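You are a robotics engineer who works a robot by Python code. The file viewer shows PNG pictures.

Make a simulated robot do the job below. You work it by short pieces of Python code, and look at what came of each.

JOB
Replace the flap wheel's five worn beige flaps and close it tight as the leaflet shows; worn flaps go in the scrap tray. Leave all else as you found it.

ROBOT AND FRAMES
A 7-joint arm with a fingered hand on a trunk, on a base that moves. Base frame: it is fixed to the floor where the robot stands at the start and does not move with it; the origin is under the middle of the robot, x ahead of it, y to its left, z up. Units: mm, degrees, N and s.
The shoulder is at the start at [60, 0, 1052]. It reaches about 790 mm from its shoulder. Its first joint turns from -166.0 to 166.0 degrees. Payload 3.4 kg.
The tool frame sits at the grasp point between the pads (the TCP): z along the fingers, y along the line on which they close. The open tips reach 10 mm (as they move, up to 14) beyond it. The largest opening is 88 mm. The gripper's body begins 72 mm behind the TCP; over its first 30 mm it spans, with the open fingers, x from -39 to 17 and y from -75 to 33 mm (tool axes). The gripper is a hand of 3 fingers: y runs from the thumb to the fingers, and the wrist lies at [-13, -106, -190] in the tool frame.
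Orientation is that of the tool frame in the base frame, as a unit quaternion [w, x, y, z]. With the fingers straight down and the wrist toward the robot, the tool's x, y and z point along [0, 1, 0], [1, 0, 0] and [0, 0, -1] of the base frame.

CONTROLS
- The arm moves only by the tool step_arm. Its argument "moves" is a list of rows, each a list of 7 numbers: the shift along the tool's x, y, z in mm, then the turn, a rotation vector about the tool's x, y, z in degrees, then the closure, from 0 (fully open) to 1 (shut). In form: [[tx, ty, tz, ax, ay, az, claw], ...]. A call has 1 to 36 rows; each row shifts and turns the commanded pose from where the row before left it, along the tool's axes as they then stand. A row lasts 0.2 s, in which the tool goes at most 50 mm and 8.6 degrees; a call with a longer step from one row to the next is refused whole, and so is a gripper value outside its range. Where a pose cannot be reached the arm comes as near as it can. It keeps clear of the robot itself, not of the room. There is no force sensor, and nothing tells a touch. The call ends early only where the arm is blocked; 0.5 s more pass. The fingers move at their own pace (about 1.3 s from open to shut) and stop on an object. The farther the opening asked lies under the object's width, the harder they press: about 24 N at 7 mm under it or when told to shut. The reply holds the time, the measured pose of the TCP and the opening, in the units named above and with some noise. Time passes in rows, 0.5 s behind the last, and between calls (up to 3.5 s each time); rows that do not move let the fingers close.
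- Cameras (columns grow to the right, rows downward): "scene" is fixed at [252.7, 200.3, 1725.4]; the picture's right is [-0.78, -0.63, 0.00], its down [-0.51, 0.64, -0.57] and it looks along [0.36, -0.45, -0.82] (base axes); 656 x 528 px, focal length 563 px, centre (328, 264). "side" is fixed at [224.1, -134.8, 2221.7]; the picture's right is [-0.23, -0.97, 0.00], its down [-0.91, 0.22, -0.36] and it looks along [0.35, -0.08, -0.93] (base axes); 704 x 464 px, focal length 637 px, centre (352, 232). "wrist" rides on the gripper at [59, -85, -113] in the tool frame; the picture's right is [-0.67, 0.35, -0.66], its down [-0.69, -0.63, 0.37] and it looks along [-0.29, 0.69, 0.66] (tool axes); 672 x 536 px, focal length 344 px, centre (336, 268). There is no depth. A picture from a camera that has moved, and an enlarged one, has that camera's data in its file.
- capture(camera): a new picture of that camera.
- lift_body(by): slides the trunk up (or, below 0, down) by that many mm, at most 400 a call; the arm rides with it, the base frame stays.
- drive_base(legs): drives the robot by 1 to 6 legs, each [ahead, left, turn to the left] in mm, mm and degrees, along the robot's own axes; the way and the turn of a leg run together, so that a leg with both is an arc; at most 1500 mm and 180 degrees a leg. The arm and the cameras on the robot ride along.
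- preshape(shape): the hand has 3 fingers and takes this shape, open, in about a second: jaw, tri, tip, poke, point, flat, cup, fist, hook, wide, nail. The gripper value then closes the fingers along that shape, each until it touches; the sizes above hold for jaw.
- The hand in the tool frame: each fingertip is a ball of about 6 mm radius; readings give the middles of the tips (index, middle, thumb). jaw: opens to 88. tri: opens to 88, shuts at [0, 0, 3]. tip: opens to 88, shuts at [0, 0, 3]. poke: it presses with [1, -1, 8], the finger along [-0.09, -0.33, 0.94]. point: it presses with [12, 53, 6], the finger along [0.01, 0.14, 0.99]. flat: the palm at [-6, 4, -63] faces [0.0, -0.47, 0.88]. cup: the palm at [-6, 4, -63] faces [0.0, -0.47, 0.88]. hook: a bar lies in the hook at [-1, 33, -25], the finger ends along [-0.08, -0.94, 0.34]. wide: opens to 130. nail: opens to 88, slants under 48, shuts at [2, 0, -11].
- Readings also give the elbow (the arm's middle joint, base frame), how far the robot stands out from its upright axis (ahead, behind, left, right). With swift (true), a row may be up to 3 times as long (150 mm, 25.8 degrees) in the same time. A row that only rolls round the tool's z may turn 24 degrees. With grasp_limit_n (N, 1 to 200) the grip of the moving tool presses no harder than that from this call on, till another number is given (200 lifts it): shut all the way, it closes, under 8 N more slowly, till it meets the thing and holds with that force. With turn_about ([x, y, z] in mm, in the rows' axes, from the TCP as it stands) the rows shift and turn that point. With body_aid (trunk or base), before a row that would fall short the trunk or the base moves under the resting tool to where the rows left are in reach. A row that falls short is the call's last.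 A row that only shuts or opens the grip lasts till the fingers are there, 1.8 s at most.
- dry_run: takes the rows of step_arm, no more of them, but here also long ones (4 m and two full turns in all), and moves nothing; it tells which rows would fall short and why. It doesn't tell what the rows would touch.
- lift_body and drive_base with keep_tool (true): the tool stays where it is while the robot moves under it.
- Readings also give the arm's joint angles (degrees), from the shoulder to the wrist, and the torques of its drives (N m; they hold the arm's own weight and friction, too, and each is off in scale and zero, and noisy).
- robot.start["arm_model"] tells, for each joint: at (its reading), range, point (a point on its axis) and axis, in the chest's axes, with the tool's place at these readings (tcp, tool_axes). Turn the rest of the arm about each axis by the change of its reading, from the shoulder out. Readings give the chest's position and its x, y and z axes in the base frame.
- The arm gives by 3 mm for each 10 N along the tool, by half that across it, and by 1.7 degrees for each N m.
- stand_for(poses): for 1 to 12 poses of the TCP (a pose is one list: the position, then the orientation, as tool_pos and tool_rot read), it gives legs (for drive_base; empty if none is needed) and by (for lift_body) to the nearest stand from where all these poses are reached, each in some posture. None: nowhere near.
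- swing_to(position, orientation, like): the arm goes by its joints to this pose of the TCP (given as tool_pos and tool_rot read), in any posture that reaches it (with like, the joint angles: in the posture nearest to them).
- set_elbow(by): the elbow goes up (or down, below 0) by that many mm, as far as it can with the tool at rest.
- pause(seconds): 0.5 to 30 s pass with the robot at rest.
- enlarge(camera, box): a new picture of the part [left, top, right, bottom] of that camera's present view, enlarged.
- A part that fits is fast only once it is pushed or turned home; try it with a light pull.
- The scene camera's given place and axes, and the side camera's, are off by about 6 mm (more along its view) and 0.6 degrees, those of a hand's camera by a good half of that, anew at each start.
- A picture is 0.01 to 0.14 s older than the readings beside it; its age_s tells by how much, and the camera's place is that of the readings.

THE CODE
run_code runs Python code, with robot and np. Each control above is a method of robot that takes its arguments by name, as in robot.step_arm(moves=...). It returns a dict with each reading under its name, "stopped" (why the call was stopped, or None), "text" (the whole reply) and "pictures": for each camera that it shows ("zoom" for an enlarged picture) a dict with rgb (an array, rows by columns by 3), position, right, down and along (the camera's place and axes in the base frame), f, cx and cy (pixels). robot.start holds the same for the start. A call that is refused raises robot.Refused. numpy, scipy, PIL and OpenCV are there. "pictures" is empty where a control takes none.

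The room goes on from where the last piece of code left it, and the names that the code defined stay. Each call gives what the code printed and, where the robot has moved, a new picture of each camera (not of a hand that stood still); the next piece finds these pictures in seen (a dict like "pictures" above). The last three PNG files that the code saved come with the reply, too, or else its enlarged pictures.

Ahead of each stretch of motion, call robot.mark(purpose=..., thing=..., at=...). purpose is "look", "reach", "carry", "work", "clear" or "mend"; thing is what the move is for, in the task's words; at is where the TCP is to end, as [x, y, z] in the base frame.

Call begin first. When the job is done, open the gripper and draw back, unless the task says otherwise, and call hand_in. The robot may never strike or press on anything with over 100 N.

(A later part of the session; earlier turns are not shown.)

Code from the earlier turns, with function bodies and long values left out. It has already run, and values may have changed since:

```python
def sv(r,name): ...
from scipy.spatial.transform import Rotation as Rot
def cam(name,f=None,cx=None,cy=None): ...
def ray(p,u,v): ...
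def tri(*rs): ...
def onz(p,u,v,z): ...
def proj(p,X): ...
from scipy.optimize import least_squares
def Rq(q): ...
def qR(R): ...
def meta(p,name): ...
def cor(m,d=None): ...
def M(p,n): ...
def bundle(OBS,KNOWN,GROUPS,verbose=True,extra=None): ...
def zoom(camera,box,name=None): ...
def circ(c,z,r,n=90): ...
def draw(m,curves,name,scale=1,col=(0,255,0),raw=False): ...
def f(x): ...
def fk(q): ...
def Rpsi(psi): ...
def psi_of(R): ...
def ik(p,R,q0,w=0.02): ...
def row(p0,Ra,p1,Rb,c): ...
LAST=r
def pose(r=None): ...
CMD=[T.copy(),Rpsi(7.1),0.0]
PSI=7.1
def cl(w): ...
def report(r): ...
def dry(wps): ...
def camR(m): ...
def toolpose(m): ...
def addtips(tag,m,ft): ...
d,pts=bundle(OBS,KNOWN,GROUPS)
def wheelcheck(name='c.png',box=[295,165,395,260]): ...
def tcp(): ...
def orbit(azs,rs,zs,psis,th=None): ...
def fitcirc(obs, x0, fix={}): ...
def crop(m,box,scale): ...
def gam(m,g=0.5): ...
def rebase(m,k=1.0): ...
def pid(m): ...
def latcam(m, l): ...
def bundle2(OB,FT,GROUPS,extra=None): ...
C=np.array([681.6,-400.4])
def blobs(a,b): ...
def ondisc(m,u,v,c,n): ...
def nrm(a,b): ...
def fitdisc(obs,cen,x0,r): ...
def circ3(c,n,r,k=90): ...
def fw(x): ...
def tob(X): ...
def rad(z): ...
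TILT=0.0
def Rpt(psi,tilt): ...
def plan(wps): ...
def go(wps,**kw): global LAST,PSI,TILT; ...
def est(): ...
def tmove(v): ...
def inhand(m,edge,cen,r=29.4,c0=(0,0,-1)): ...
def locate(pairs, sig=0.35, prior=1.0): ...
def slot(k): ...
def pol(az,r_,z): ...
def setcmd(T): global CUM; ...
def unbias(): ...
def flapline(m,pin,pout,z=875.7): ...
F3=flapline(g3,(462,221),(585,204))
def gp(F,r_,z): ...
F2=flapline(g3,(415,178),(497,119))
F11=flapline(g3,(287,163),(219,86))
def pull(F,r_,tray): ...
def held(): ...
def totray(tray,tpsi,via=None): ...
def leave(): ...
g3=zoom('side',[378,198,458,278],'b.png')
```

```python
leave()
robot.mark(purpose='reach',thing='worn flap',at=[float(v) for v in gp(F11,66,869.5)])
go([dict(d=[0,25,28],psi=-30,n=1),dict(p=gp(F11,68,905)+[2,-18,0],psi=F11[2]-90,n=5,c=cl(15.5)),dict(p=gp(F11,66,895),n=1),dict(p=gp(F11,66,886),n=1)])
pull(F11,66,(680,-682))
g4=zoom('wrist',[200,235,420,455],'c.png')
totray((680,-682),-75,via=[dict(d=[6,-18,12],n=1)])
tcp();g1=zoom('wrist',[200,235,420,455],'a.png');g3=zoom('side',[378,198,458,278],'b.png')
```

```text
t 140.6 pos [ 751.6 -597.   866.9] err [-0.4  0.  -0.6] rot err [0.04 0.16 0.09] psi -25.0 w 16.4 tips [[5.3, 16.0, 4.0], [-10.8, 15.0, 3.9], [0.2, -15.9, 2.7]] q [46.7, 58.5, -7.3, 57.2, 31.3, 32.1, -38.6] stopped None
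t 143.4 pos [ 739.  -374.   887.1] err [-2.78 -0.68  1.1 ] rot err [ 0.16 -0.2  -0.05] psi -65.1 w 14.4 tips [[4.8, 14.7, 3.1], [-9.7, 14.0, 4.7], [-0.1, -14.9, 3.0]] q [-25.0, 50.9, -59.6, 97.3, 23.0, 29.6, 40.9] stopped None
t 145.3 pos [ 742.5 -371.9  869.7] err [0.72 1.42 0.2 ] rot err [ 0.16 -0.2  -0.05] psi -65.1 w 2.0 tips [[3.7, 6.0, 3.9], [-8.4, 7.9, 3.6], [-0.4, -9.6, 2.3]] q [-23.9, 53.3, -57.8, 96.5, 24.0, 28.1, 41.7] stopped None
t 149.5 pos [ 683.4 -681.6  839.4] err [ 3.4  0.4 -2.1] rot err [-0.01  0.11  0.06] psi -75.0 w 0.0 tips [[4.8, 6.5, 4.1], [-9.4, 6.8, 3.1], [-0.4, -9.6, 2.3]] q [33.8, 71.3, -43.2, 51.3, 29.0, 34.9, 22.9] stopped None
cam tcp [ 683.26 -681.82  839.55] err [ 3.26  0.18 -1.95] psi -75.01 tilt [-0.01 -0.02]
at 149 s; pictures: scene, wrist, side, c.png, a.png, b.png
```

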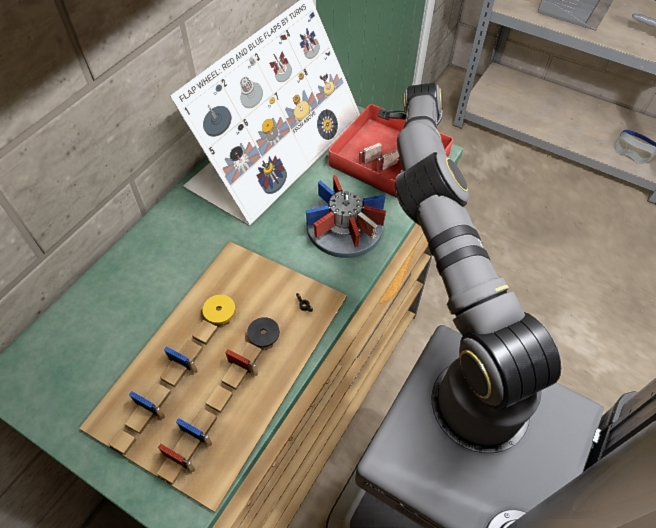

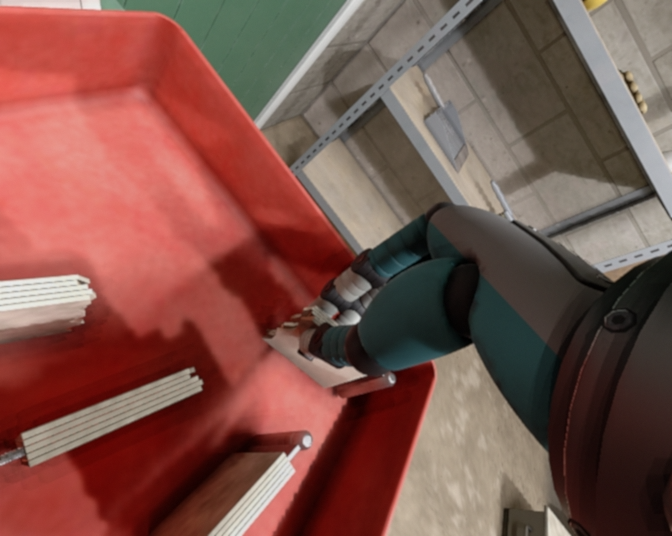

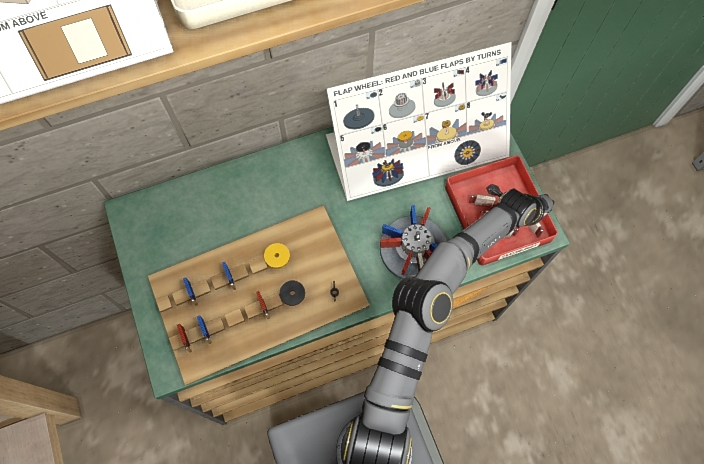

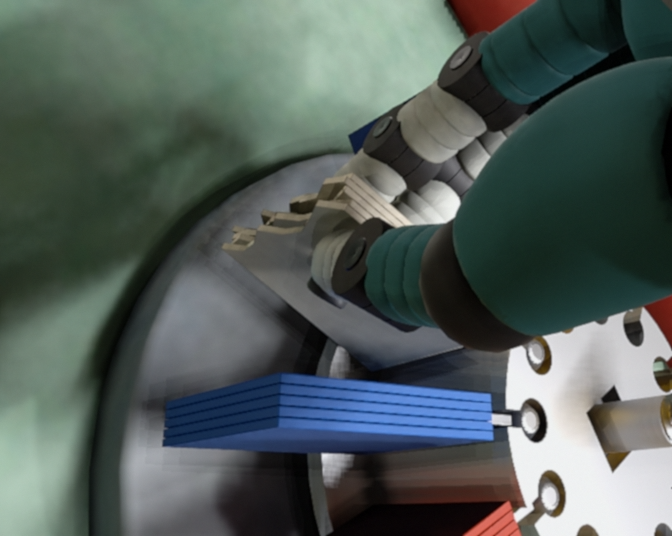

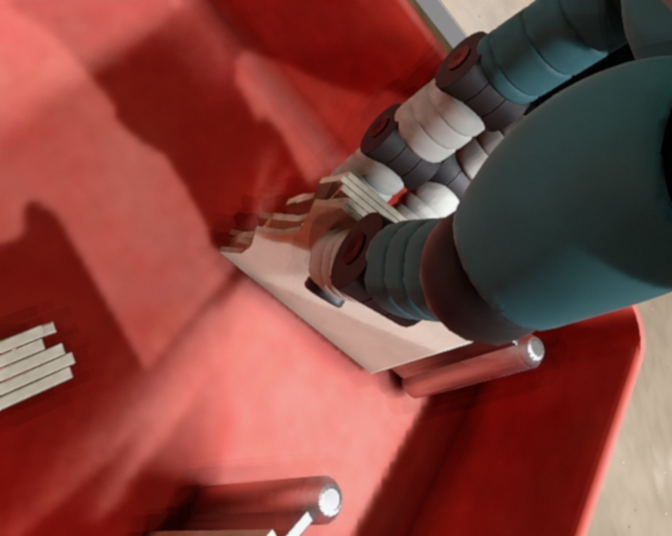

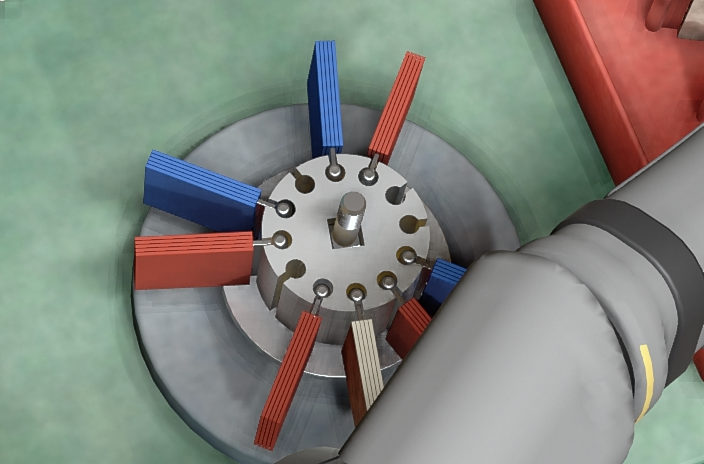

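```python
F6=flapline(g3,(362,321),(375,397))
leave()
robot.mark(purpose='reach',thing='worn flap',at=[float(v) for v in gp(F6,63,869.5)])
go([dict(d=[-5,22,28],psi=-77,n=1),dict(p=gp(F6,65,905)+[2,-20,0],psi=F6[2]-270,n=6,c=cl(15.5)),dict(p=gp(F6,63,895),n=1),dict(p=gp(F6,63,886),n=1)])
pull(F6,63,(738,-664))
g4=zoom('wrist',[160,215,420,475],'c.png')
totray((738,-664),-60,via=[dict(d=[-3,-20,12],n=1)])
tcp();g1=zoom('wrist',[200,235,420,455],'a.png');g3=zoom('side',[378,198,458,278],'b.png')
```

```text
az 173.6 inner r 36.9 outer r 67.8
t 151.3 pos [ 682.3 -680.9  864.1] err [ 2.3  0.1 -3.4] rot err [-0.01  0.11  0.06] psi -75.0 w 19.7 tips [[4.8, 15.5, 2.4], [-9.3, 15.4, 3.1], [0.5, -17.6, 3.1]] q [33.1, 67.9, -43.6, 52.9, 28.3, 36.7, 22.1] stopped None
t 153.6 pos [ 617.8 -393.8  885.4] err [-1.14  0.11 -0.6 ] rot err [-0.46 -0.09  0.13] psi -96.4 w 16.3 tips [[4.6, 12.9, 4.1], [-9.2, 13.9, 3.1], [0.2, -14.6, 2.0]] q [-39.2, 55.1, -75.4, 115.1, 25.1, 39.7, 62.1] stopped None
t 155.7 pos [ 620.5 -394.3  870.8] err [ 1.56 -0.39  1.3 ] rot err [-0.24 -0.22  0.25] psi -96.4 w 5.1 tips [[5.7, 7.6, 2.7], [-8.9, 6.8, 3.5], [0.4, -10.0, 2.2]] q [-37.8, 56.5, -72.9, 114.8, 26.3, 38.1, 62.8] stopped None
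t 160.4 pos [ 739.5 -662.8  842. ] err [1.5 1.2 0.5] rot err [-0.08 -0.14 -0.2 ] psi -60.0 w 4.7 tips [[5.2, 5.7, 3.3], [-9.7, 5.6, 3.5], [0.4, -10.0, 2.2]] q [37.7, 75.2, -36.2, 38.0, 29.0, 37.2, 11.9] stopped None
cam tcp [ 740.8  -662.41  843.17] err [2.8  1.59 1.67] psi -60.11 tilt [ 0.1  -0.21]
at 160 s; pictures: scene, wrist, side, c.png, a.png, b.png
```

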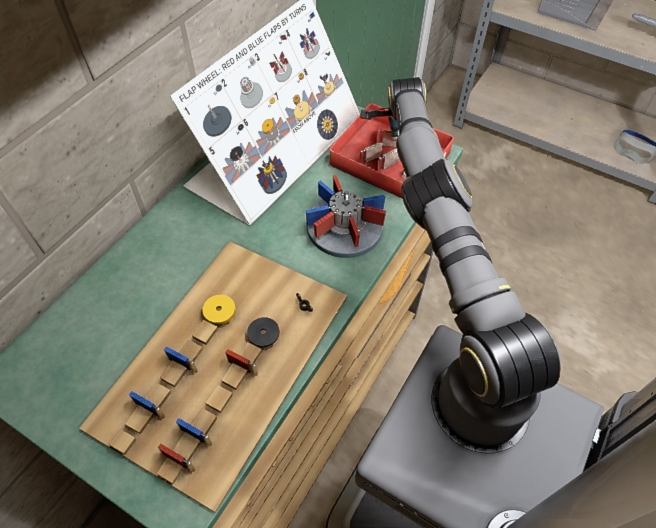

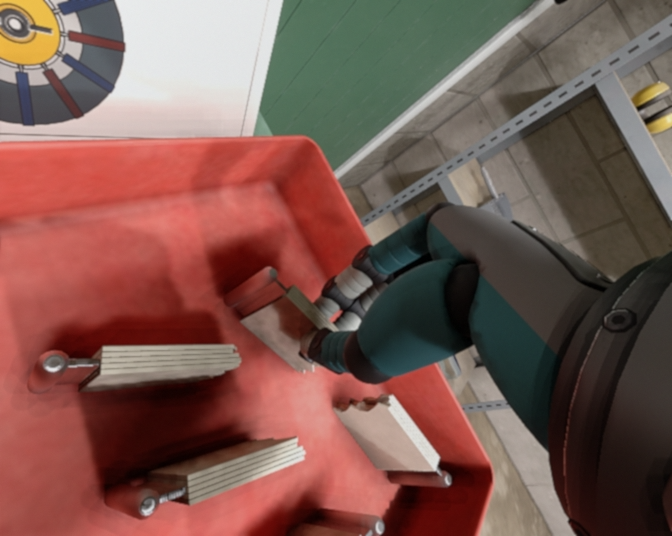

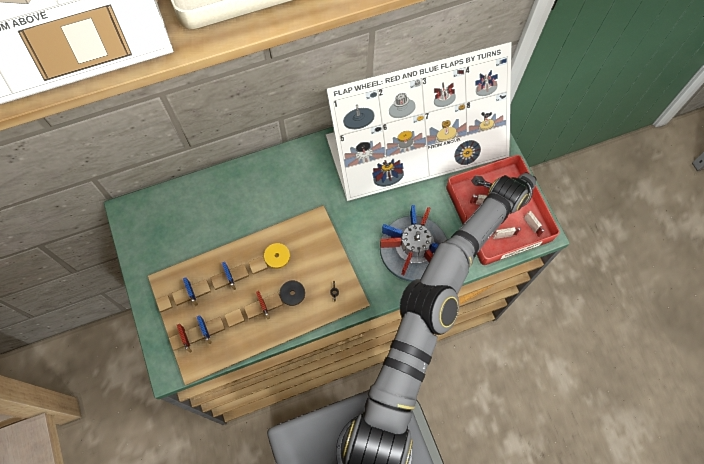

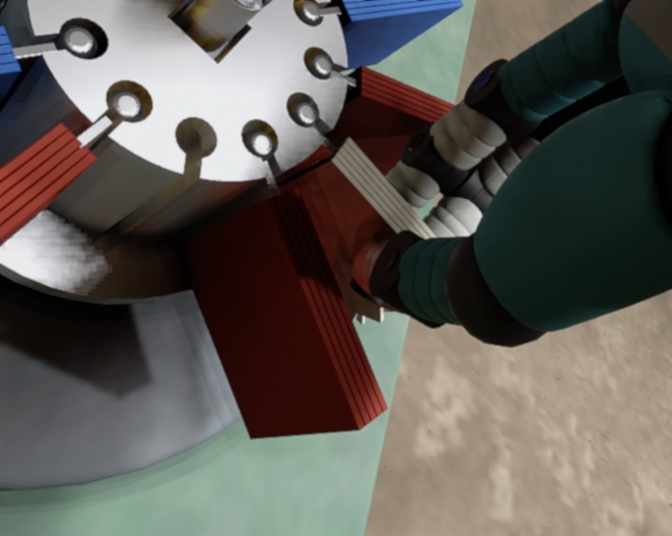

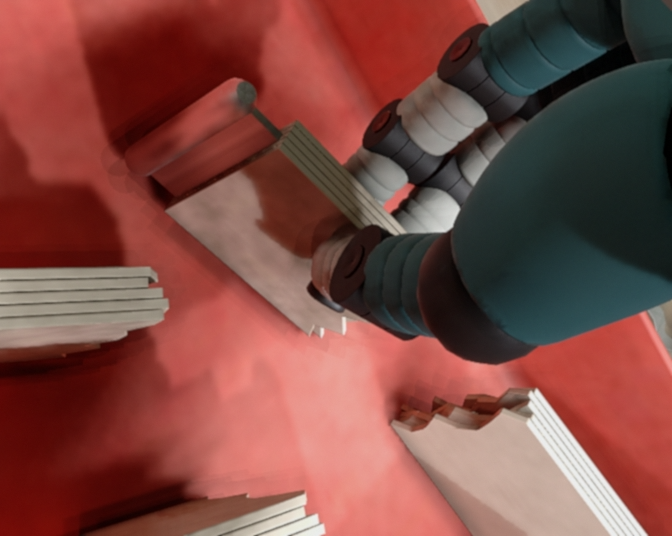

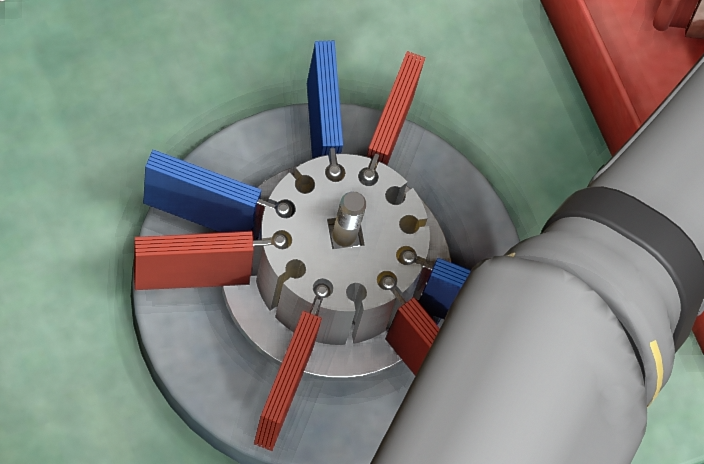

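```python
leave()
def rackF(n):
    a=pts[n].copy();u=pts[n+'tip']-a;u[2]=0;u/=np.linalg.norm(u);return a,u,np.degrees(np.arctan2(u[1],u[0]))
def rp(n,dist,z):
    a,u,az=rackF(n);p=a+u*dist;p[2]=z;return p
for n in['B1','B2','B3','R1','R2']: print(n,rackF(n)[2])
robot.mark(purpose='reach',thing='new blue flap',at=[float(v) for v in rp('B1',44,842)])
w=[dict(d=[0,25,28],n=1),dict(p=[738,-560,925],psi=-62,n=2),dict(p=[735,-300,930],psi=-70,n=6),dict(p=rp('B1',44,890)+[1,-40,0],psi=-79,n=7),dict(p=rp('B1',44,874),psi=rackF('B1')[2]-90,n=2),dict(p=rp('B1',44,861),n=1)]
dry(w+[dict(d=[0,0,-20])])
go(w)
tcp();g1=zoom('wrist',[230,255,430,455],'a.png');g3=zoom('side',[378,198,458,278],'b.png');g4=zoom('scene',[145,325,215,395],'c.png')
```

```text
t 162.5 pos [ 741.  -662.5  866.5] err [ 3.   0.5 -1. ] rot err [-0.08 -0.14 -0.2 ] psi -60.0 w 17.7 tips [[5.1, 14.6, 2.7], [-10.6, 14.9, 2.8], [-0.2, -16.7, 3.2]] q [37.8, 72.9, -36.6, 37.2, 28.4, 40.1, 12.0] stopped None
B1 10.041914516231106
B2 10.37502408631294
B3 9.95996572967546
R1 10.002570538688092
R2 10.356580897336086
20 every row is in reach
fingertips at the last pose, as now bent (base frame): [[731.0, 19.0, 838.0], [716.0, 16.0, 838.0], [720.0, 49.0, 838.0]]
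t 167.3 pos [720.9  33.6 859.6] err [-3.01  1.29 -1.4 ] rot err [-0.34 -0.03  0.28] psi -80.0 w 17.7 tips [[5.1, 14.6, 2.7], [-10.6, 14.9, 2.8], [-0.2, -16.7, 3.2]] q [-56.1, 75.6, -62.3, 53.5, 24.2, 83.9, 102.3] stopped None
cam tcp [722.2   34.24 859.2 ] err [-1.71  1.92 -1.8 ] psi -79.63 tilt [ 0.02 -0.37]
at 167 s; pictures: scene, wrist, side, a.png, b.png, c.png
```

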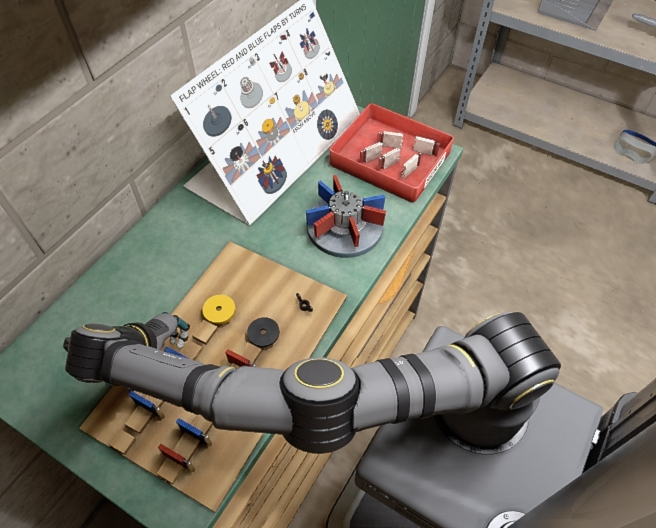

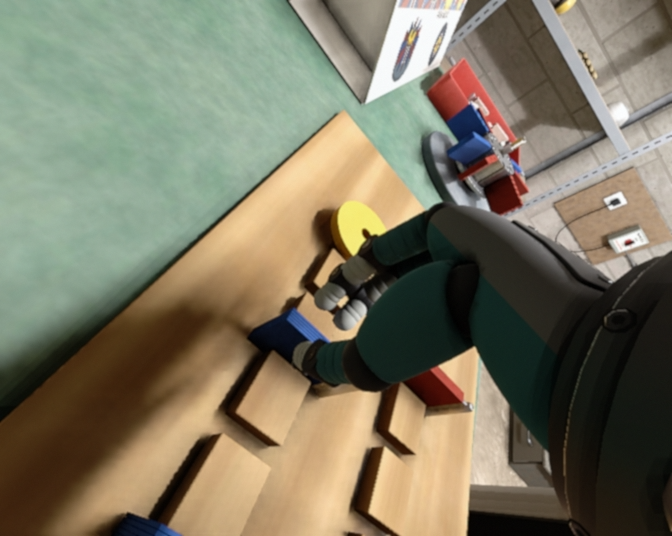

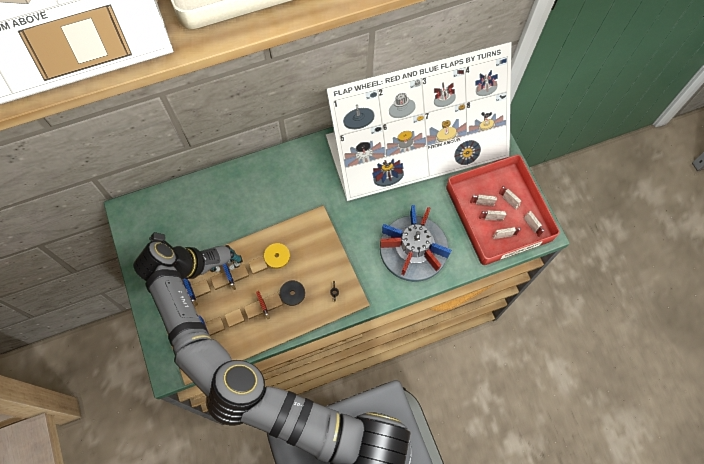

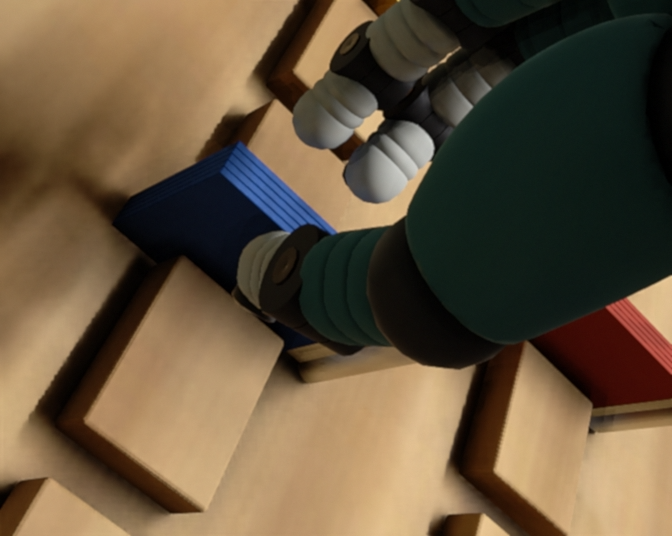

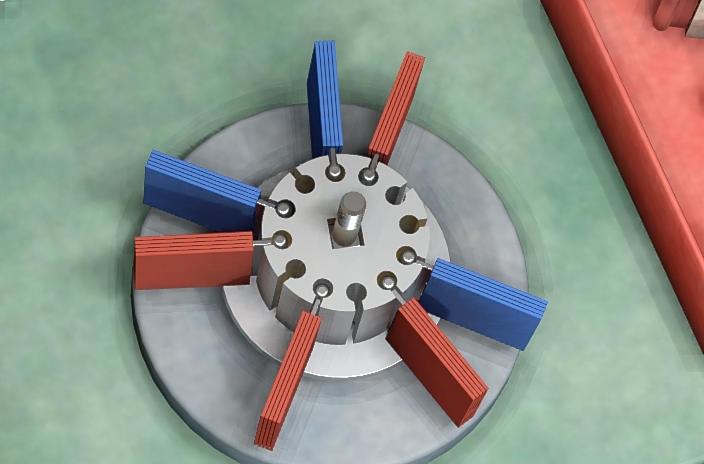

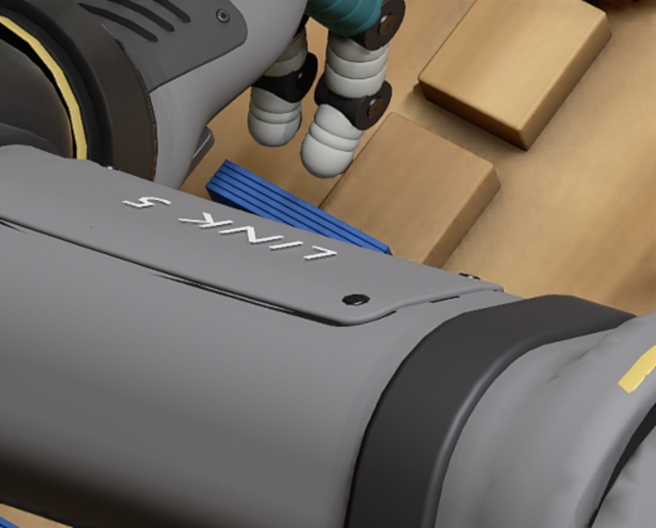

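```python
def totool(m,X):
    T,R=toolpose(m);return R.T@(np.asarray(X)-T)
for p in[(240,141),(221,172),(335,231)]:
    X=onz(cor(g1),*p,848.7);print(X,totool(g1,X))
X=onz(cor(g1),114,224,808.7);print(X,totool(g1,X))
X=onz(cor(g1),287,349,808.7);print(X,totool(g1,X))
print(pts['B1tip'],pts['B1'])
hubD=zoom('side',[398,220,434,256],'a.png');hubS=zoom('scene',[325,183,367,225],'b.png')
```

```text
[737.09  32.8  848.7 ] [14.4   4.03 10.51]
[735.72  40.36 848.7 ] [14.41 -3.65 10.46]
[711.9   28.47 848.7 ] [-11.16   3.76  10.53]
[735.37  39.37 808.7 ] [13.93 -3.   50.47]
[687.96  26.67 808.7 ] [-34.99   0.96  50.54]
[735.96  34.45 848.73] [680.58  24.64 848.61]
at 167 s; pictures: a.png, b.png
```

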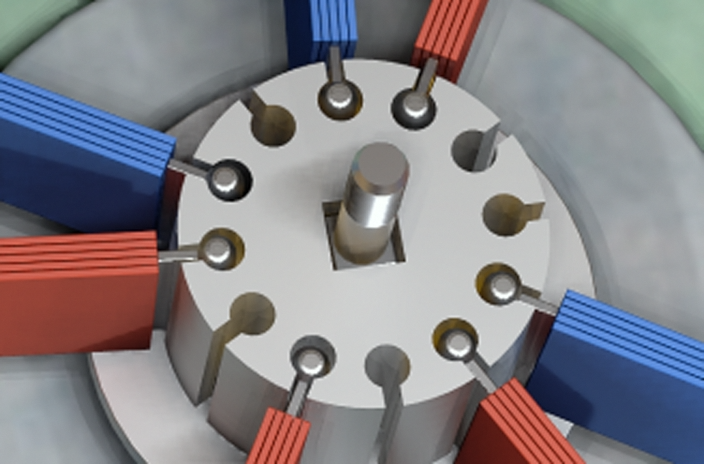

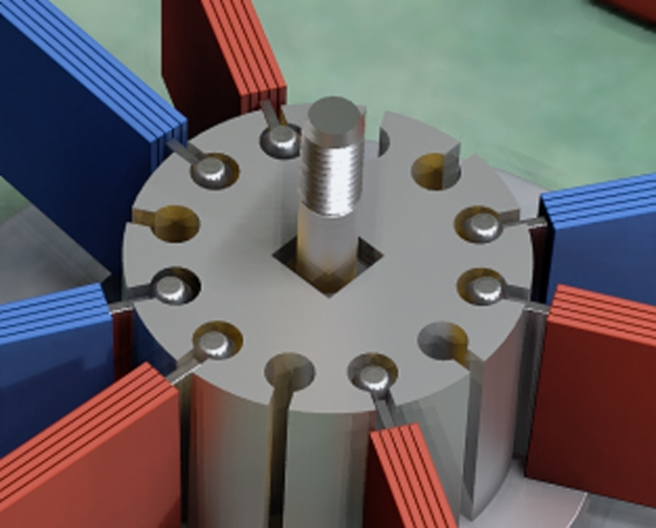

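```python
bp=[(340,99),(413,108),(473,151),(504,214),(497,285),(455,339),(387,365),(313,357),(252,313),(221,249),(230,180),(273,126)]
def hubfit(m,bp):
    ks=[k for k,p in enumerate(bp) if p];X=np.array([onz(cor(m),*bp[k],876.4)[:2] for k in ks]);ks=np.array(ks)
    s=least_squares(lambda x:(x[:2]+25*np.stack([np.cos(np.radians(x[2]-30*ks)),np.sin(np.radians(x[2]-30*ks))],1)-X).ravel(),[681,-400,-5]);print('hub',s.x,np.abs(s.fun).max());return s.x
hD=hubfit(hubD,bp)
hS=hubfit(hubS,[(215,171),(283,141),None,(435,171),(479,223),(481,286),(442,341),(373,373),(290,372),(217,340),(176,286),(175,223)])
print(onz(cor(hubS),334,118,908.4),onz(cor(hubD),380,166,908.4))
go([dict(d=tmove([1.2,0.4,9]),n=1),dict(d=tmove([0.3,0.1,7.5]),n=1),dict(n=1),dict(n=1,c=1.0)],grasp_limit_n=10)
assert held()
g1=zoom('wrist',[240,270,420,420],'a.png')
robot.mark(purpose='carry',thing='new blue flap',at=[float(v) for v in pol(slot(8),69.5,870)])
go([dict(d=[0,0,8],n=1),dict(d=[0,0,36],n=2)])
tcp();g2=zoom('wrist',[240,270,420,420],'b.png');g4=zoom('side',[200,240,260,300],'c.png')
```

```text
hub [ 681.27 -400.32   -6.13] 0.22870848223362827
hub [ 680.96 -399.96   -5.97] 0.20016729856990878
[ 681.03 -399.97  908.4 ] [ 681.31 -400.06  908.4 ]
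t 169.4 pos [724.8  34.1 843.9] err [-0.67  2.02 -0.6 ] rot err [-0.34 -0.03  0.28] psi -80.0 w 4.1 tips [[4.3, 9.0, 3.4], [-10.3, 7.7, 4.1], [0.3, -6.9, 3.0]] q [-55.0, 77.6, -61.4, 52.0, 24.6, 83.0, 103.3] stopped None
t 170.6 pos [724.9  32.5 887.8] err [-0.57  0.42 -0.7 ] rot err [-0.34 -0.03  0.28] psi -80.0 w 1.8 tips [[4.3, 9.0, 3.4], [-10.1, 7.9, 3.9], [0.3, -6.9, 3.0]] q [-55.5, 72.8, -62.8, 52.5, 22.5, 86.3, 101.1] stopped None
cam tcp [724.37  32.09 887.87] err [-1.1   0.   -0.63] psi -79.68 tilt [ 0.04 -0.37]
at 171 s; pictures: scene, wrist, side, a.png, b.png, c.png
```

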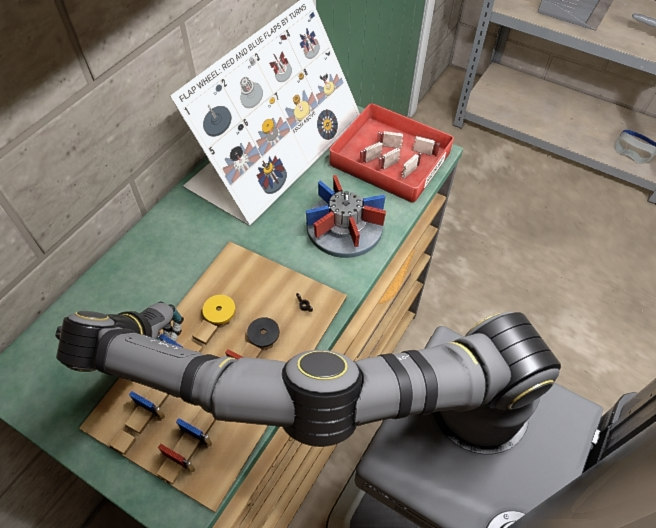

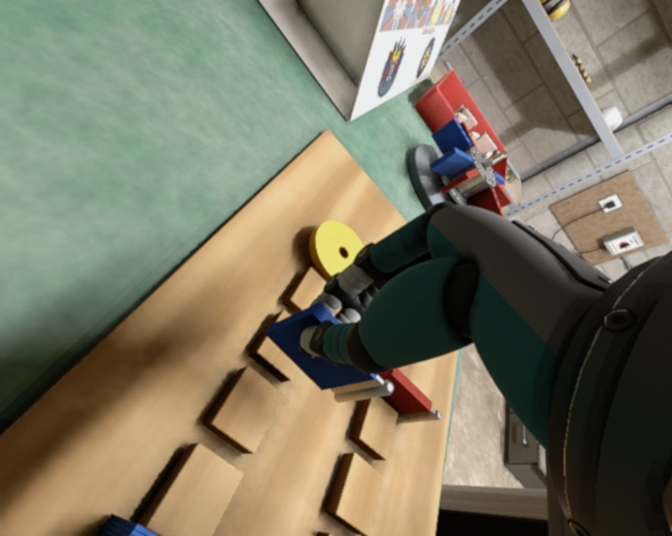

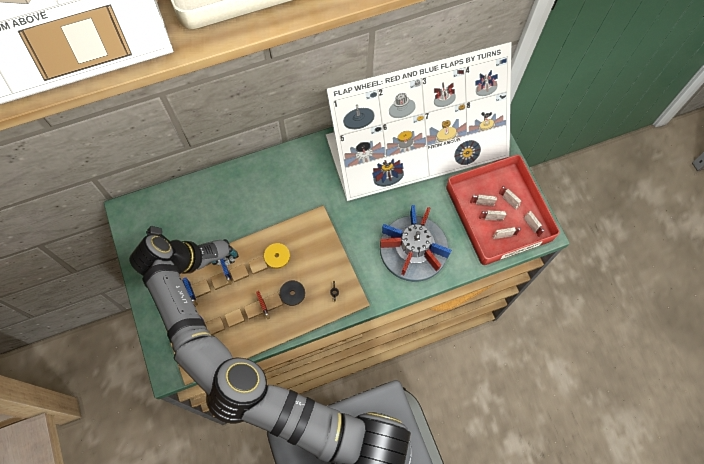

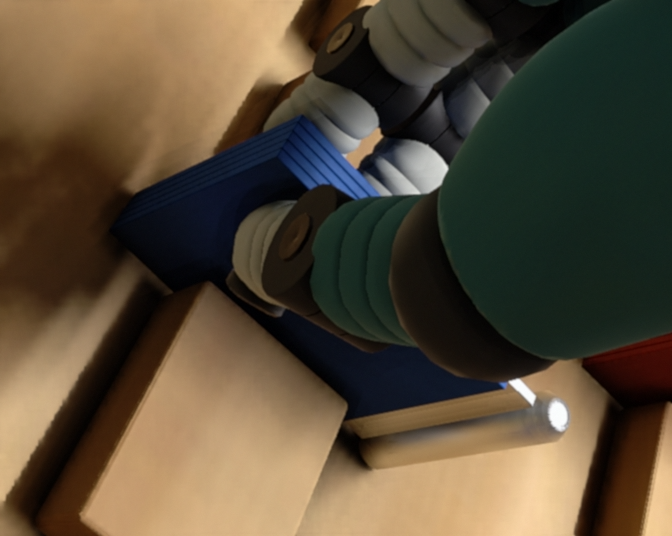

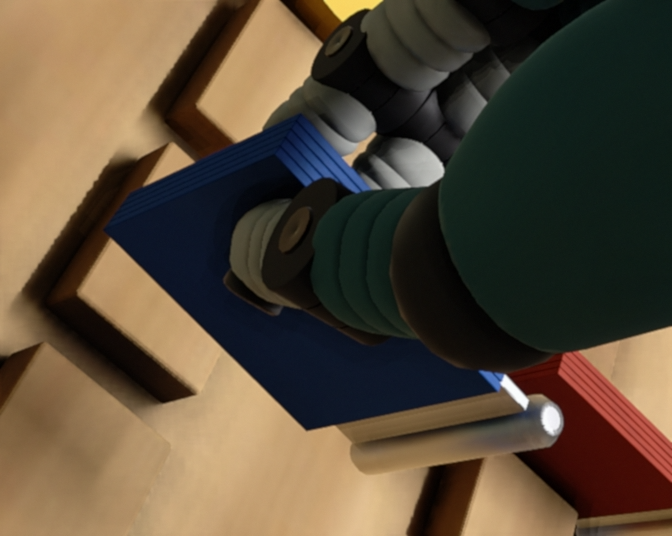

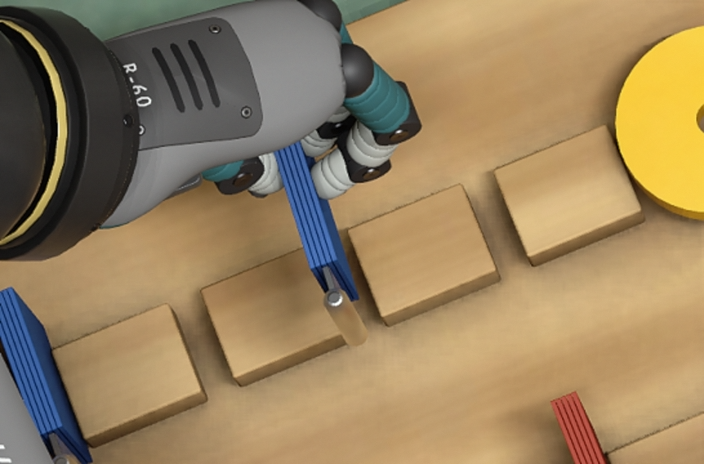

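```python
DIM=np.array([12.0,56.5,40.0,0.3,3.8])   # inner u, outer u, height, top of body over bead top, half thickness
def fpts(dim,sg):
    ui,uo,h,dt,ht=dim
    # flap frame = tool-like axes: x along tool x (sg=+1: bead at +x side), y tool y, z down; origin bead top
    return {'bt':[0,0,0],'bb':[0,0,h-dt],'otn':[-sg*uo,-ht,-dt],'otf':[-sg*uo,ht,-dt],'obn':[-sg*uo,-ht,h-dt],'obf':[-sg*uo,ht,h-dt],'itn':[-sg*ui,-ht,-dt],'itf':[-sg*ui,ht,-dt],'ibn':[-sg*ui,-ht,h-dt],'ibf':[-sg*ui,ht,h-dt]}
def fworld(m,x,P,l=None):
    T,R=toolpose(m if l is None else latcam(m,l));Q=Rot.from_rotvec(np.radians(x[3:6])).as_matrix()
    return T+R@(x[:3]+Q@np.array(P,float))
def fres(m,x,obs,dim,sg,s=1.2):
    P=fpts(dim,sg);c=cor(m);r=[]
    for k,p in obs.items():
        if k=='be':   # end of the bead's silhouette
            X=fworld(m,x,P['bb']);ax=X-fworld(m,x,P['bt']);ax/=np.linalg.norm(ax);v=X-c['position'];v/=np.linalg.norm(v)
            e=ax-(ax@v)*v;e/=np.linalg.norm(e);X=X+1.65*e
        else: X=fworld(m,x,P[k])
        r+=list((proj(c,X)-p)/s)
    return r
o1={'otf':(302,116),'otn':(279,153),'obn':(113,229),'itn':(501,388),'bt':(558,415),'be':(359,454)}
o2={'otf':(301,114),'otn':(277,153),'obn':(104,230),'ibn':(307,431),'itn':(497,391),'bt':(551,420),'be':(351,459)}
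def ff(z):
    xa,xb,dim=z[:6],z[6:12],z[12:]
    r=fres(g1,xa,o1,dim,-1)+fres(g2,xb,o2,dim,-1)
    r+=list((dim-[12,56.4,40,0.3,3.8])/[0.6,0.4,0.4,0.4,0.15])
    r+=list((fworld(g1,xa,[0,0,0])-pts['B1'])/[1.5,1.5,0.8])+list(xa[3:]/[1.5,0.4,1.5])
    o,d_=ray(cor(g4),335,298);r+=list(np.cross(fworld(g2,xb,[0,0,0])-o,d_)/0.9)
    return r
s=least_squares(ff,[-44,0,-5,0,0,0]*2+list(DIM));print(s.x[:6],s.x[6:12],s.x[12:]);print(s.fun)
DIM=s.x[12:].copy();XF=s.x[6:12].copy()
def ftool(x,P): return x[:3]+Rot.from_rotvec(np.radians(x[3:6])).as_matrix()@np.array(P,float)
print('bead bottom in tool',ftool(XF,fpts(DIM,-1)['bb']),'grip centre',ftool(XF,[44,0,8.5]))
```

```text
[-45.72  -1.45  -4.09   0.12   0.03   3.38] [-45.19  -2.41  -3.81   1.08   0.83   3.83] [10.9  56.07 39.45  0.22  3.69]
[ 0.7  -0.97 -0.75  0.46 -0.57  0.65  0.84 -0.86 -0.18  1.2   0.33 -0.7  -0.13  0.3  -0.64 -0.3   0.76  0.17 -0.59  0.3   0.23 -0.66  1.01  0.47
 -0.74 -0.55 -1.83 -0.82 -1.37 -0.2  -0.74  0.13  1.08 -2.05  0.08  0.07  2.26 -0.55 -1.32 -0.35]
bead bottom in tool [-44.6   -3.13  35.41] grip centre [-1.17  0.37  4.08]
at 171 s; pictures: none, as the robot has not moved
```

```python
for a,b in[((312,268),(277,152)),((338,260),(301,147))]:
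    A=onz(cor(g4),*a,892);B_=onz(cor(g4),*b,892);print(A,np.degrees(np.arctan2(*(B_-A)[[1,0]])))
def fedges(m,x,sg,l=None):
    P={k:fworld(m,x,v,l) for k,v in fpts(DIM,sg).items()}
    cv=[np.array([P[k] for k in ks]) for ks in(['otn','otf','itf','itn','otn','obn','ibn','itn'],['bt','bb'])]
    ax=P['bt']-P['bb'];ax/=np.linalg.norm(ax)
    return cv+[circ3(P['bt']-ax*1,ax,3,30),circ3(P['bb']+ax*1,ax,3,30)]
draw(g2,fedges(g2,XF,-1),'a.png');draw(crop(g4,[240,120,420,360],3),fedges(g2,XF,-1),'b.png')
```

```text
[690.79  30.64 892.  ] 6.338397638957654
[691.42  23.17 892.  ] 7.472548367861251
at 171 s; pictures: a.png, b.png
```

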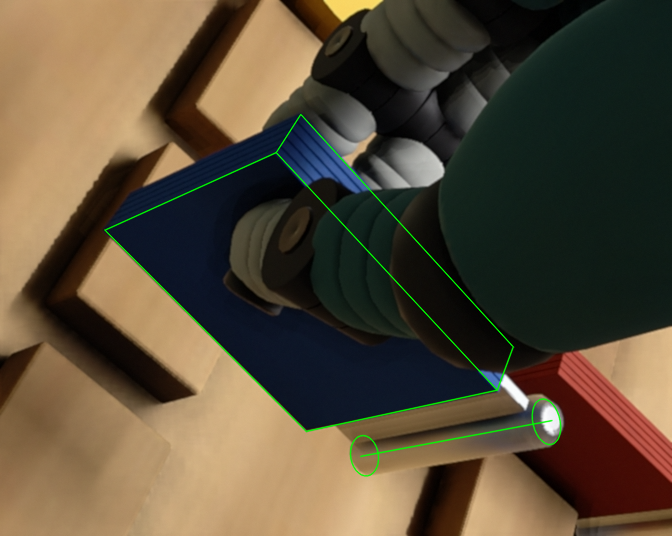

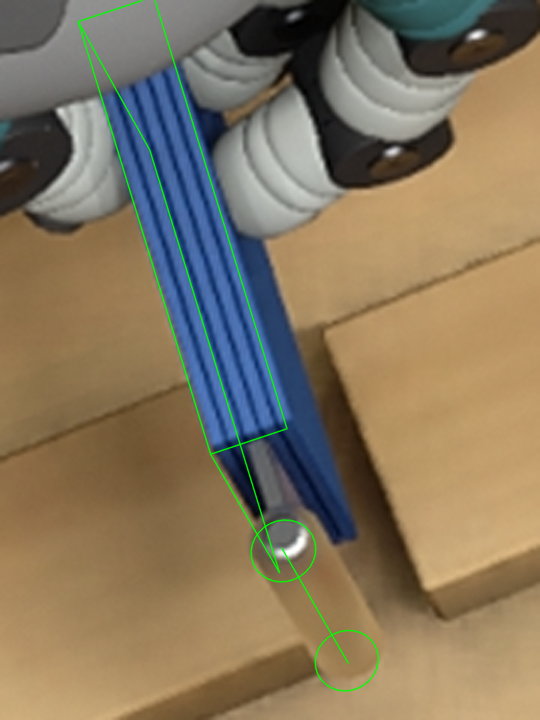

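```python
QV=np.zeros(3)
def Rfull(psi,tilt,q): return Rpt(psi,tilt)@Rot.from_rotvec(np.radians(q)).as_matrix()
def plan(wps):
    p,Rc,c=CMD[0].copy(),CMD[1].copy(),CMD[2];psi=PSI;tl=TILT;q=QV.copy();rows=[];states=[]
    for wp in wps:
        p1=np.array(wp.get('p',p),float)+np.array(wp.get('d',[0,0,0]),float);psi1=wp.get('psi',psi);c1=wp.get('c',c);tl1=wp.get('tilt',tl);q1=np.array(wp.get('q',q),float)
        n=wp.get('n') or int(max(1,np.ceil(np.linalg.norm(p1-p)/wp.get('v',40)-1e-6),np.ceil((np.hypot(psi1-psi,tl1-tl)+np.linalg.norm(q1-q))/wp.get('w',8.5)-1e-6)))
        p0,psi0,c0,tl0,q0=p.copy(),psi,c,tl,q.copy()
        for i in range(1,n+1):
            t=i/n;pn=p0+(p1-p0)*t;ps=psi0+(psi1-psi0)*t;tn=tl0+(tl1-tl0)*t;qn=q0+(q1-q0)*t;Rn=Rfull(ps,tn,qn);cn=c0+(c1-c0)*t
            rows.append([float(x) for x in row(p,Rc,pn,Rn,cn)]);p,Rc,c,psi,tl,q=pn,Rn,cn,ps,tn,qn;states.append((p.copy(),Rc.copy(),c,psi,tl,q.copy()))
    return rows,states
def go(wps,**kw):
    global LAST,PSI,TILT,QV
    rows,states=plan(wps)
    assert len(rows)<=36,len(rows)
    r=robot.step_arm(moves=rows,**kw);LAST=r
    CMD[0],CMD[1],CMD[2],PSI,TILT,QV=states[-1]
    report(r)
    if r['stopped']: print(r['text']); raise RuntimeError('stopped')
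    return r
HC=np.array([681.3,-400.2]);A0=-6.05
def bore(k,z=876.4):
    a=np.radians(A0-30*k);return np.array([HC[0]+25*np.cos(a),HC[1]+25*np.sin(a),z])
def target(k,x,sg,h,psi):
    # tool pose that holds the flap upright along slot k, bead's foot h over the hub
    q=-x[3:6];R=Rfull(psi,0,q);return bore(k,876.4+h)-R@ftool(x,fpts(DIM,sg)['bb']),q
ps=slot(8)+360-90;print(ps)
tp,q=target(8,XF,-1,5,ps);print(tp,q)
unbias()
ro=np.array([np.cos(np.radians(ps+90)),np.sin(np.radians(ps+90)),0])
w=[dict(p=[722,10,905],psi=-73,n=1),dict(p=tp+50*ro+[10,0,16],psi=ps-4,q=[0,0,0],n=11),dict(p=tp+18*ro+[0,0,11],psi=ps,q=q,n=2),dict(p=tp+[0,0,5],n=2),dict(p=tp,n=1)]
dry(w);go(w)
tcp();g1=zoom('wrist',[240,270,420,420],'a.png');g2=zoom('wrist',[305,350,425,470],'b.png');g4=zoom('scene',[310,170,375,235],'c.png')
```

```text
23.94999999999999
[ 652.32 -336.26  916.18] [-1.08 -0.83 -3.83]
17 every row is in reach
fingertips at the last pose, as now bent (base frame): [[657.0, -327.0, 913.0], [663.0, -340.0, 913.0], [646.0, -339.0, 913.0]]
t 175.5 pos [ 650.9 -336.2  916. ] err [-1.42  0.06 -0.18] rot err [-0.04 -0.08  0.22] psi 23.9 w 3.0 tips [[4.8, 7.5, 2.9], [-10.1, 7.9, 3.9], [0.6, -6.4, 0.7]] q [12.0, 19.6, -32.3, 116.3, 66.3, 47.9, -109.8] stopped None
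cam tcp [ 651.62 -336.63  916.84] err [-0.7  -0.37  0.66] psi 27.97 tilt [ 1.37 -0.19]
at 175 s; pictures: scene, wrist, side, a.png, b.png, c.png
```

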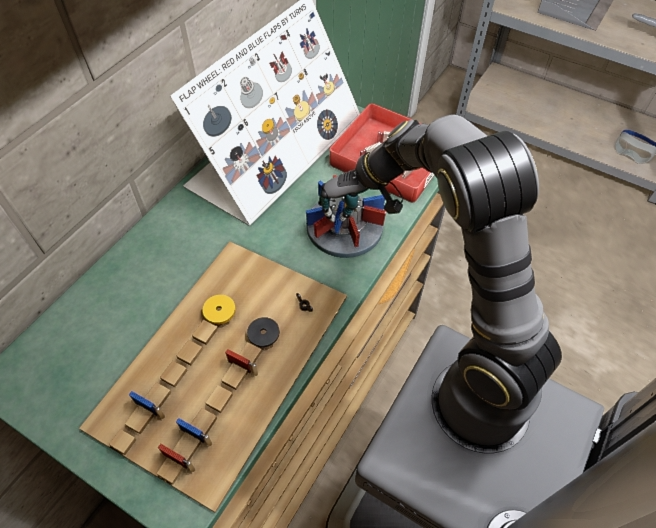

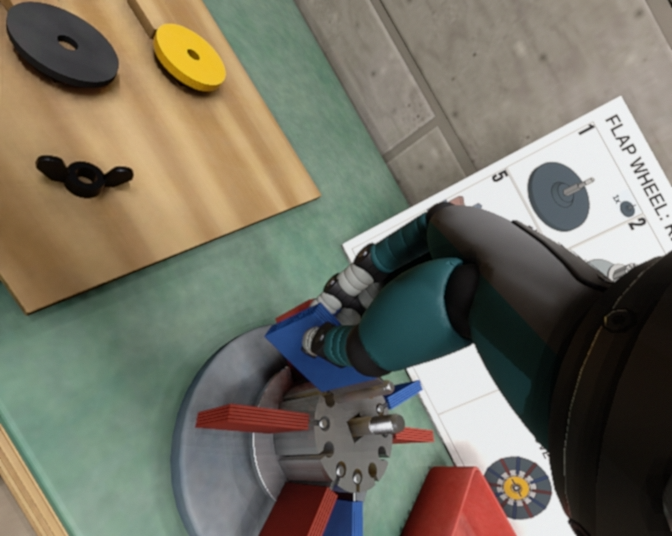

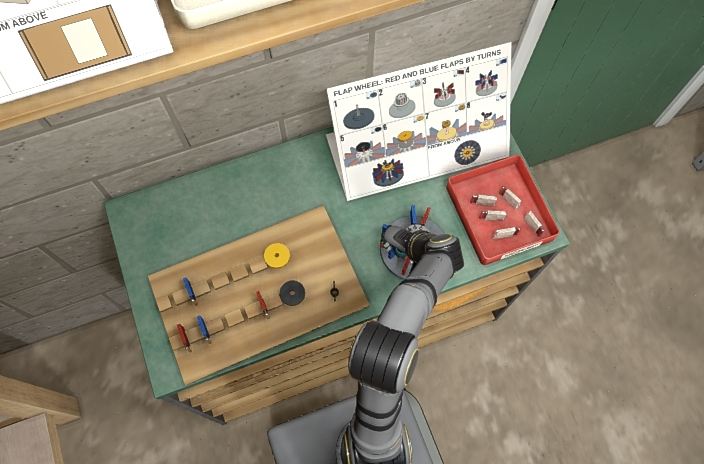

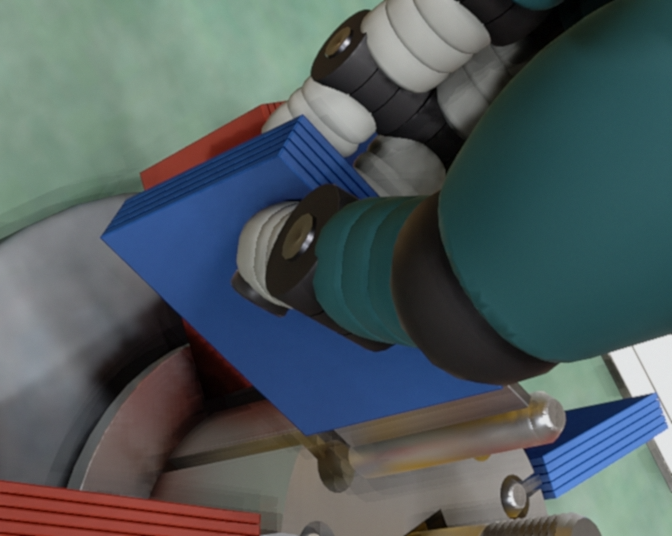

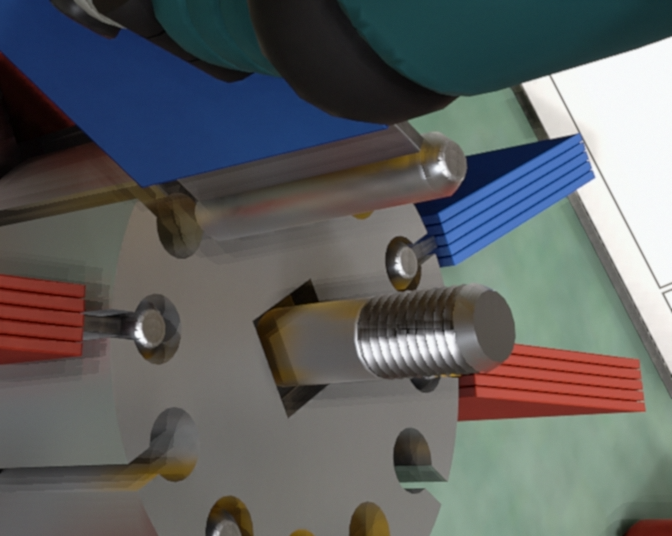

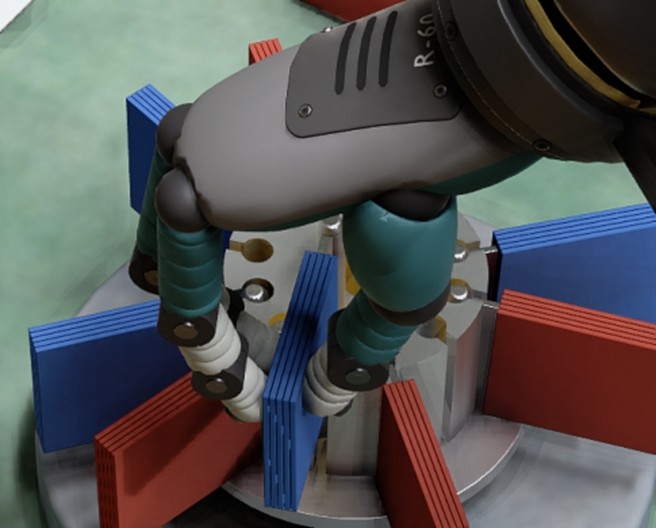

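```python
def joint(wobs,hubobs,sobs,x0,sg,k):
    # wobs: [(meta,{key:px})] wrist; hubobs: [(meta,X,px)]; sobs: [(meta,{key:px})] fixed cameras
    m0=wobs[0][0];T,R=toolpose(m0);pr=0.45*(np.array(LAST['tool_pos'])-T);P=fpts(DIM,sg)
    def f(z):
        x,l=z[:6],z[6:];r=[]
        for m,o in wobs: r+=fres(m,x,o,DIM,sg,s=1.2*m['f']/1228)
        for m,X,p in hubobs:
            o,d_=ray(cor(latcam(m,l)),*p);r+=list(np.cross(X-o,d_)/0.25)
        for m,o in sobs:
            for kk,p in o.items():
                o_,d_=ray(cor(m),*p);r+=list(np.cross(fworld(m0,x,P[kk],l)-o_,d_)/0.45)
        r+=list((x-x0)/[1,1.5,1,3,2,3])+list((l[:3]-pr)/0.7)+list(l[3:]/0.12)
        return np.array(r)
    s=least_squares(f,np.r_[x0,np.zeros(6)],loss='soft_l1',f_scale=2);x,l=s.x[:6],s.x[6:]
    bb=fworld(m0,x,P['bb'],l);bt=fworld(m0,x,P['bt'],l);ou=fworld(m0,x,[-sg*50,0,0],l)-bt
    a=np.radians(A0-30*k);e1=np.array([np.cos(a),np.sin(a),0]);e2=np.array([-np.sin(a),np.cos(a),0])
    d_=bb-bore(k);t_=bt-bb
    print('in hand',x,'lat',l,'max res',np.abs(s.fun).max().round(1),'cost',round(s.cost,1))
    print('foot-bore: radial %.2f tang %.2f up %.2f | top-foot: radial %.2f tang %.2f | yaw err %.1f'%(d_@e1,d_@e2,d_[2],t_@e1,t_@e2,np.degrees(np.arctan2(ou@e2,ou@e1))))
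    Tt,Rt=toolpose(latcam(m0,l));return x,l,Tt,Rt,bb
SP=np.array([HC[0],HC[1],908.4])
x,l,Tt,Rt,bb=joint([(g1,{'otf':(303,115),'otn':(279,156),'obn':(100,238),'ibn':(305,435),'itn':(501,387),'bt':(554,415),'be':(349,462)})],
 [(g2,bore(8),(179,227)),(g2,bore(7),(157,329)),(g2,bore(6),(174,444)),(g2,bore(0),(403,263)),(g2,bore(2),(412,460)),(g2,SP,(493,331))],
 [(g4,{'itf':(305,251),'itn':(338,256),'obf':(263,506),'obn':(298,512)})],XF,-1,8)
draw(g4,fedges(g1,x,-1,l),'a.png')
g1l=latcam(g1,l);draw(g1l,fedges(g1,x,-1,l)+[circ(bore(8),876.4,3.95)],'b.png')
```

```text
in hand [-45.33  -1.61  -3.92   3.18   1.39   2.45] lat [ 0.7   1.06  0.45 -0.06 -0.04  0.05] max res 1.5 cost 10.2
foot-bore: radial 0.85 tang 0.14 up 6.28 | top-foot: radial -0.29 tang -1.40 | yaw err 1.6
at 175 s; pictures: a.png, b.png
```

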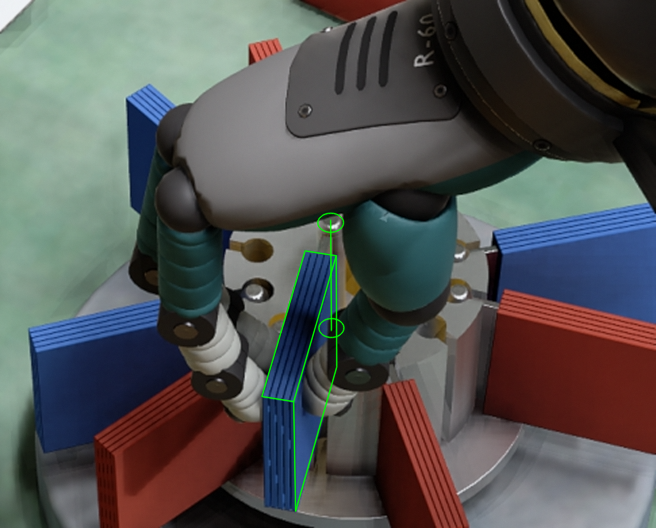

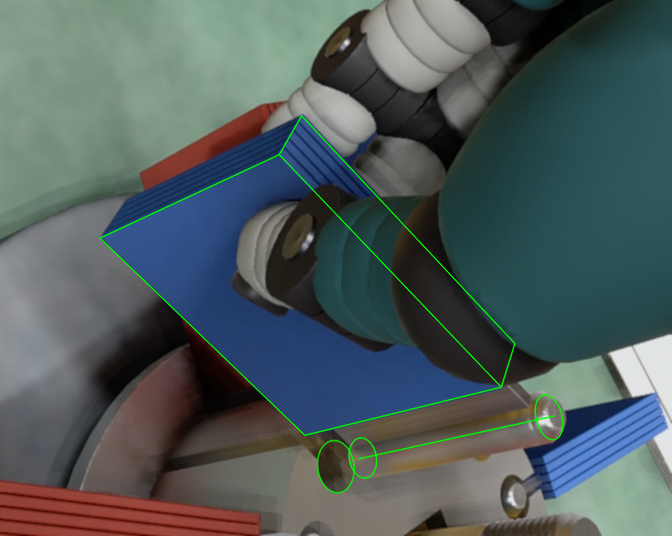

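```python
XF=x.copy();setcmd(Tt)
robot.mark(purpose='work',thing='new blue flap',at=[float(v) for v in target(8,XF,-1,-39.5,ps)[0]])
tp,q=target(8,XF,-1,1.5,ps-0.2)
go([dict(p=tp,q=q,psi=ps-0.2,n=2),dict(d=[0,0,-8.5],n=3)])
tcp();g1=zoom('wrist',[240,270,420,420],'a.png');g2=zoom('wrist',[305,350,425,470],'b.png');g4=zoom('scene',[310,170,375,235],'c.png')
```

```text
t 177.1 pos [ 652.2 -334.3  902.8] err [-0.65  1.67 -0.85] rot err [ 0.09 -0.16 -0.01] psi 23.7 w 2.6 tips [[4.8, 7.5, 2.9], [-9.2, 7.7, 2.8], [1.0, -7.5, 2.5]] q [13.5, 20.5, -30.6, 119.0, 73.2, 45.7, -115.9] stopped None
cam tcp [ 652.11 -333.18  903.46] err [-0.74  2.78 -0.19] psi 26.15 tilt [3.72 0.05]
at 177 s; pictures: scene, wrist, side, a.png, b.png, c.png
```

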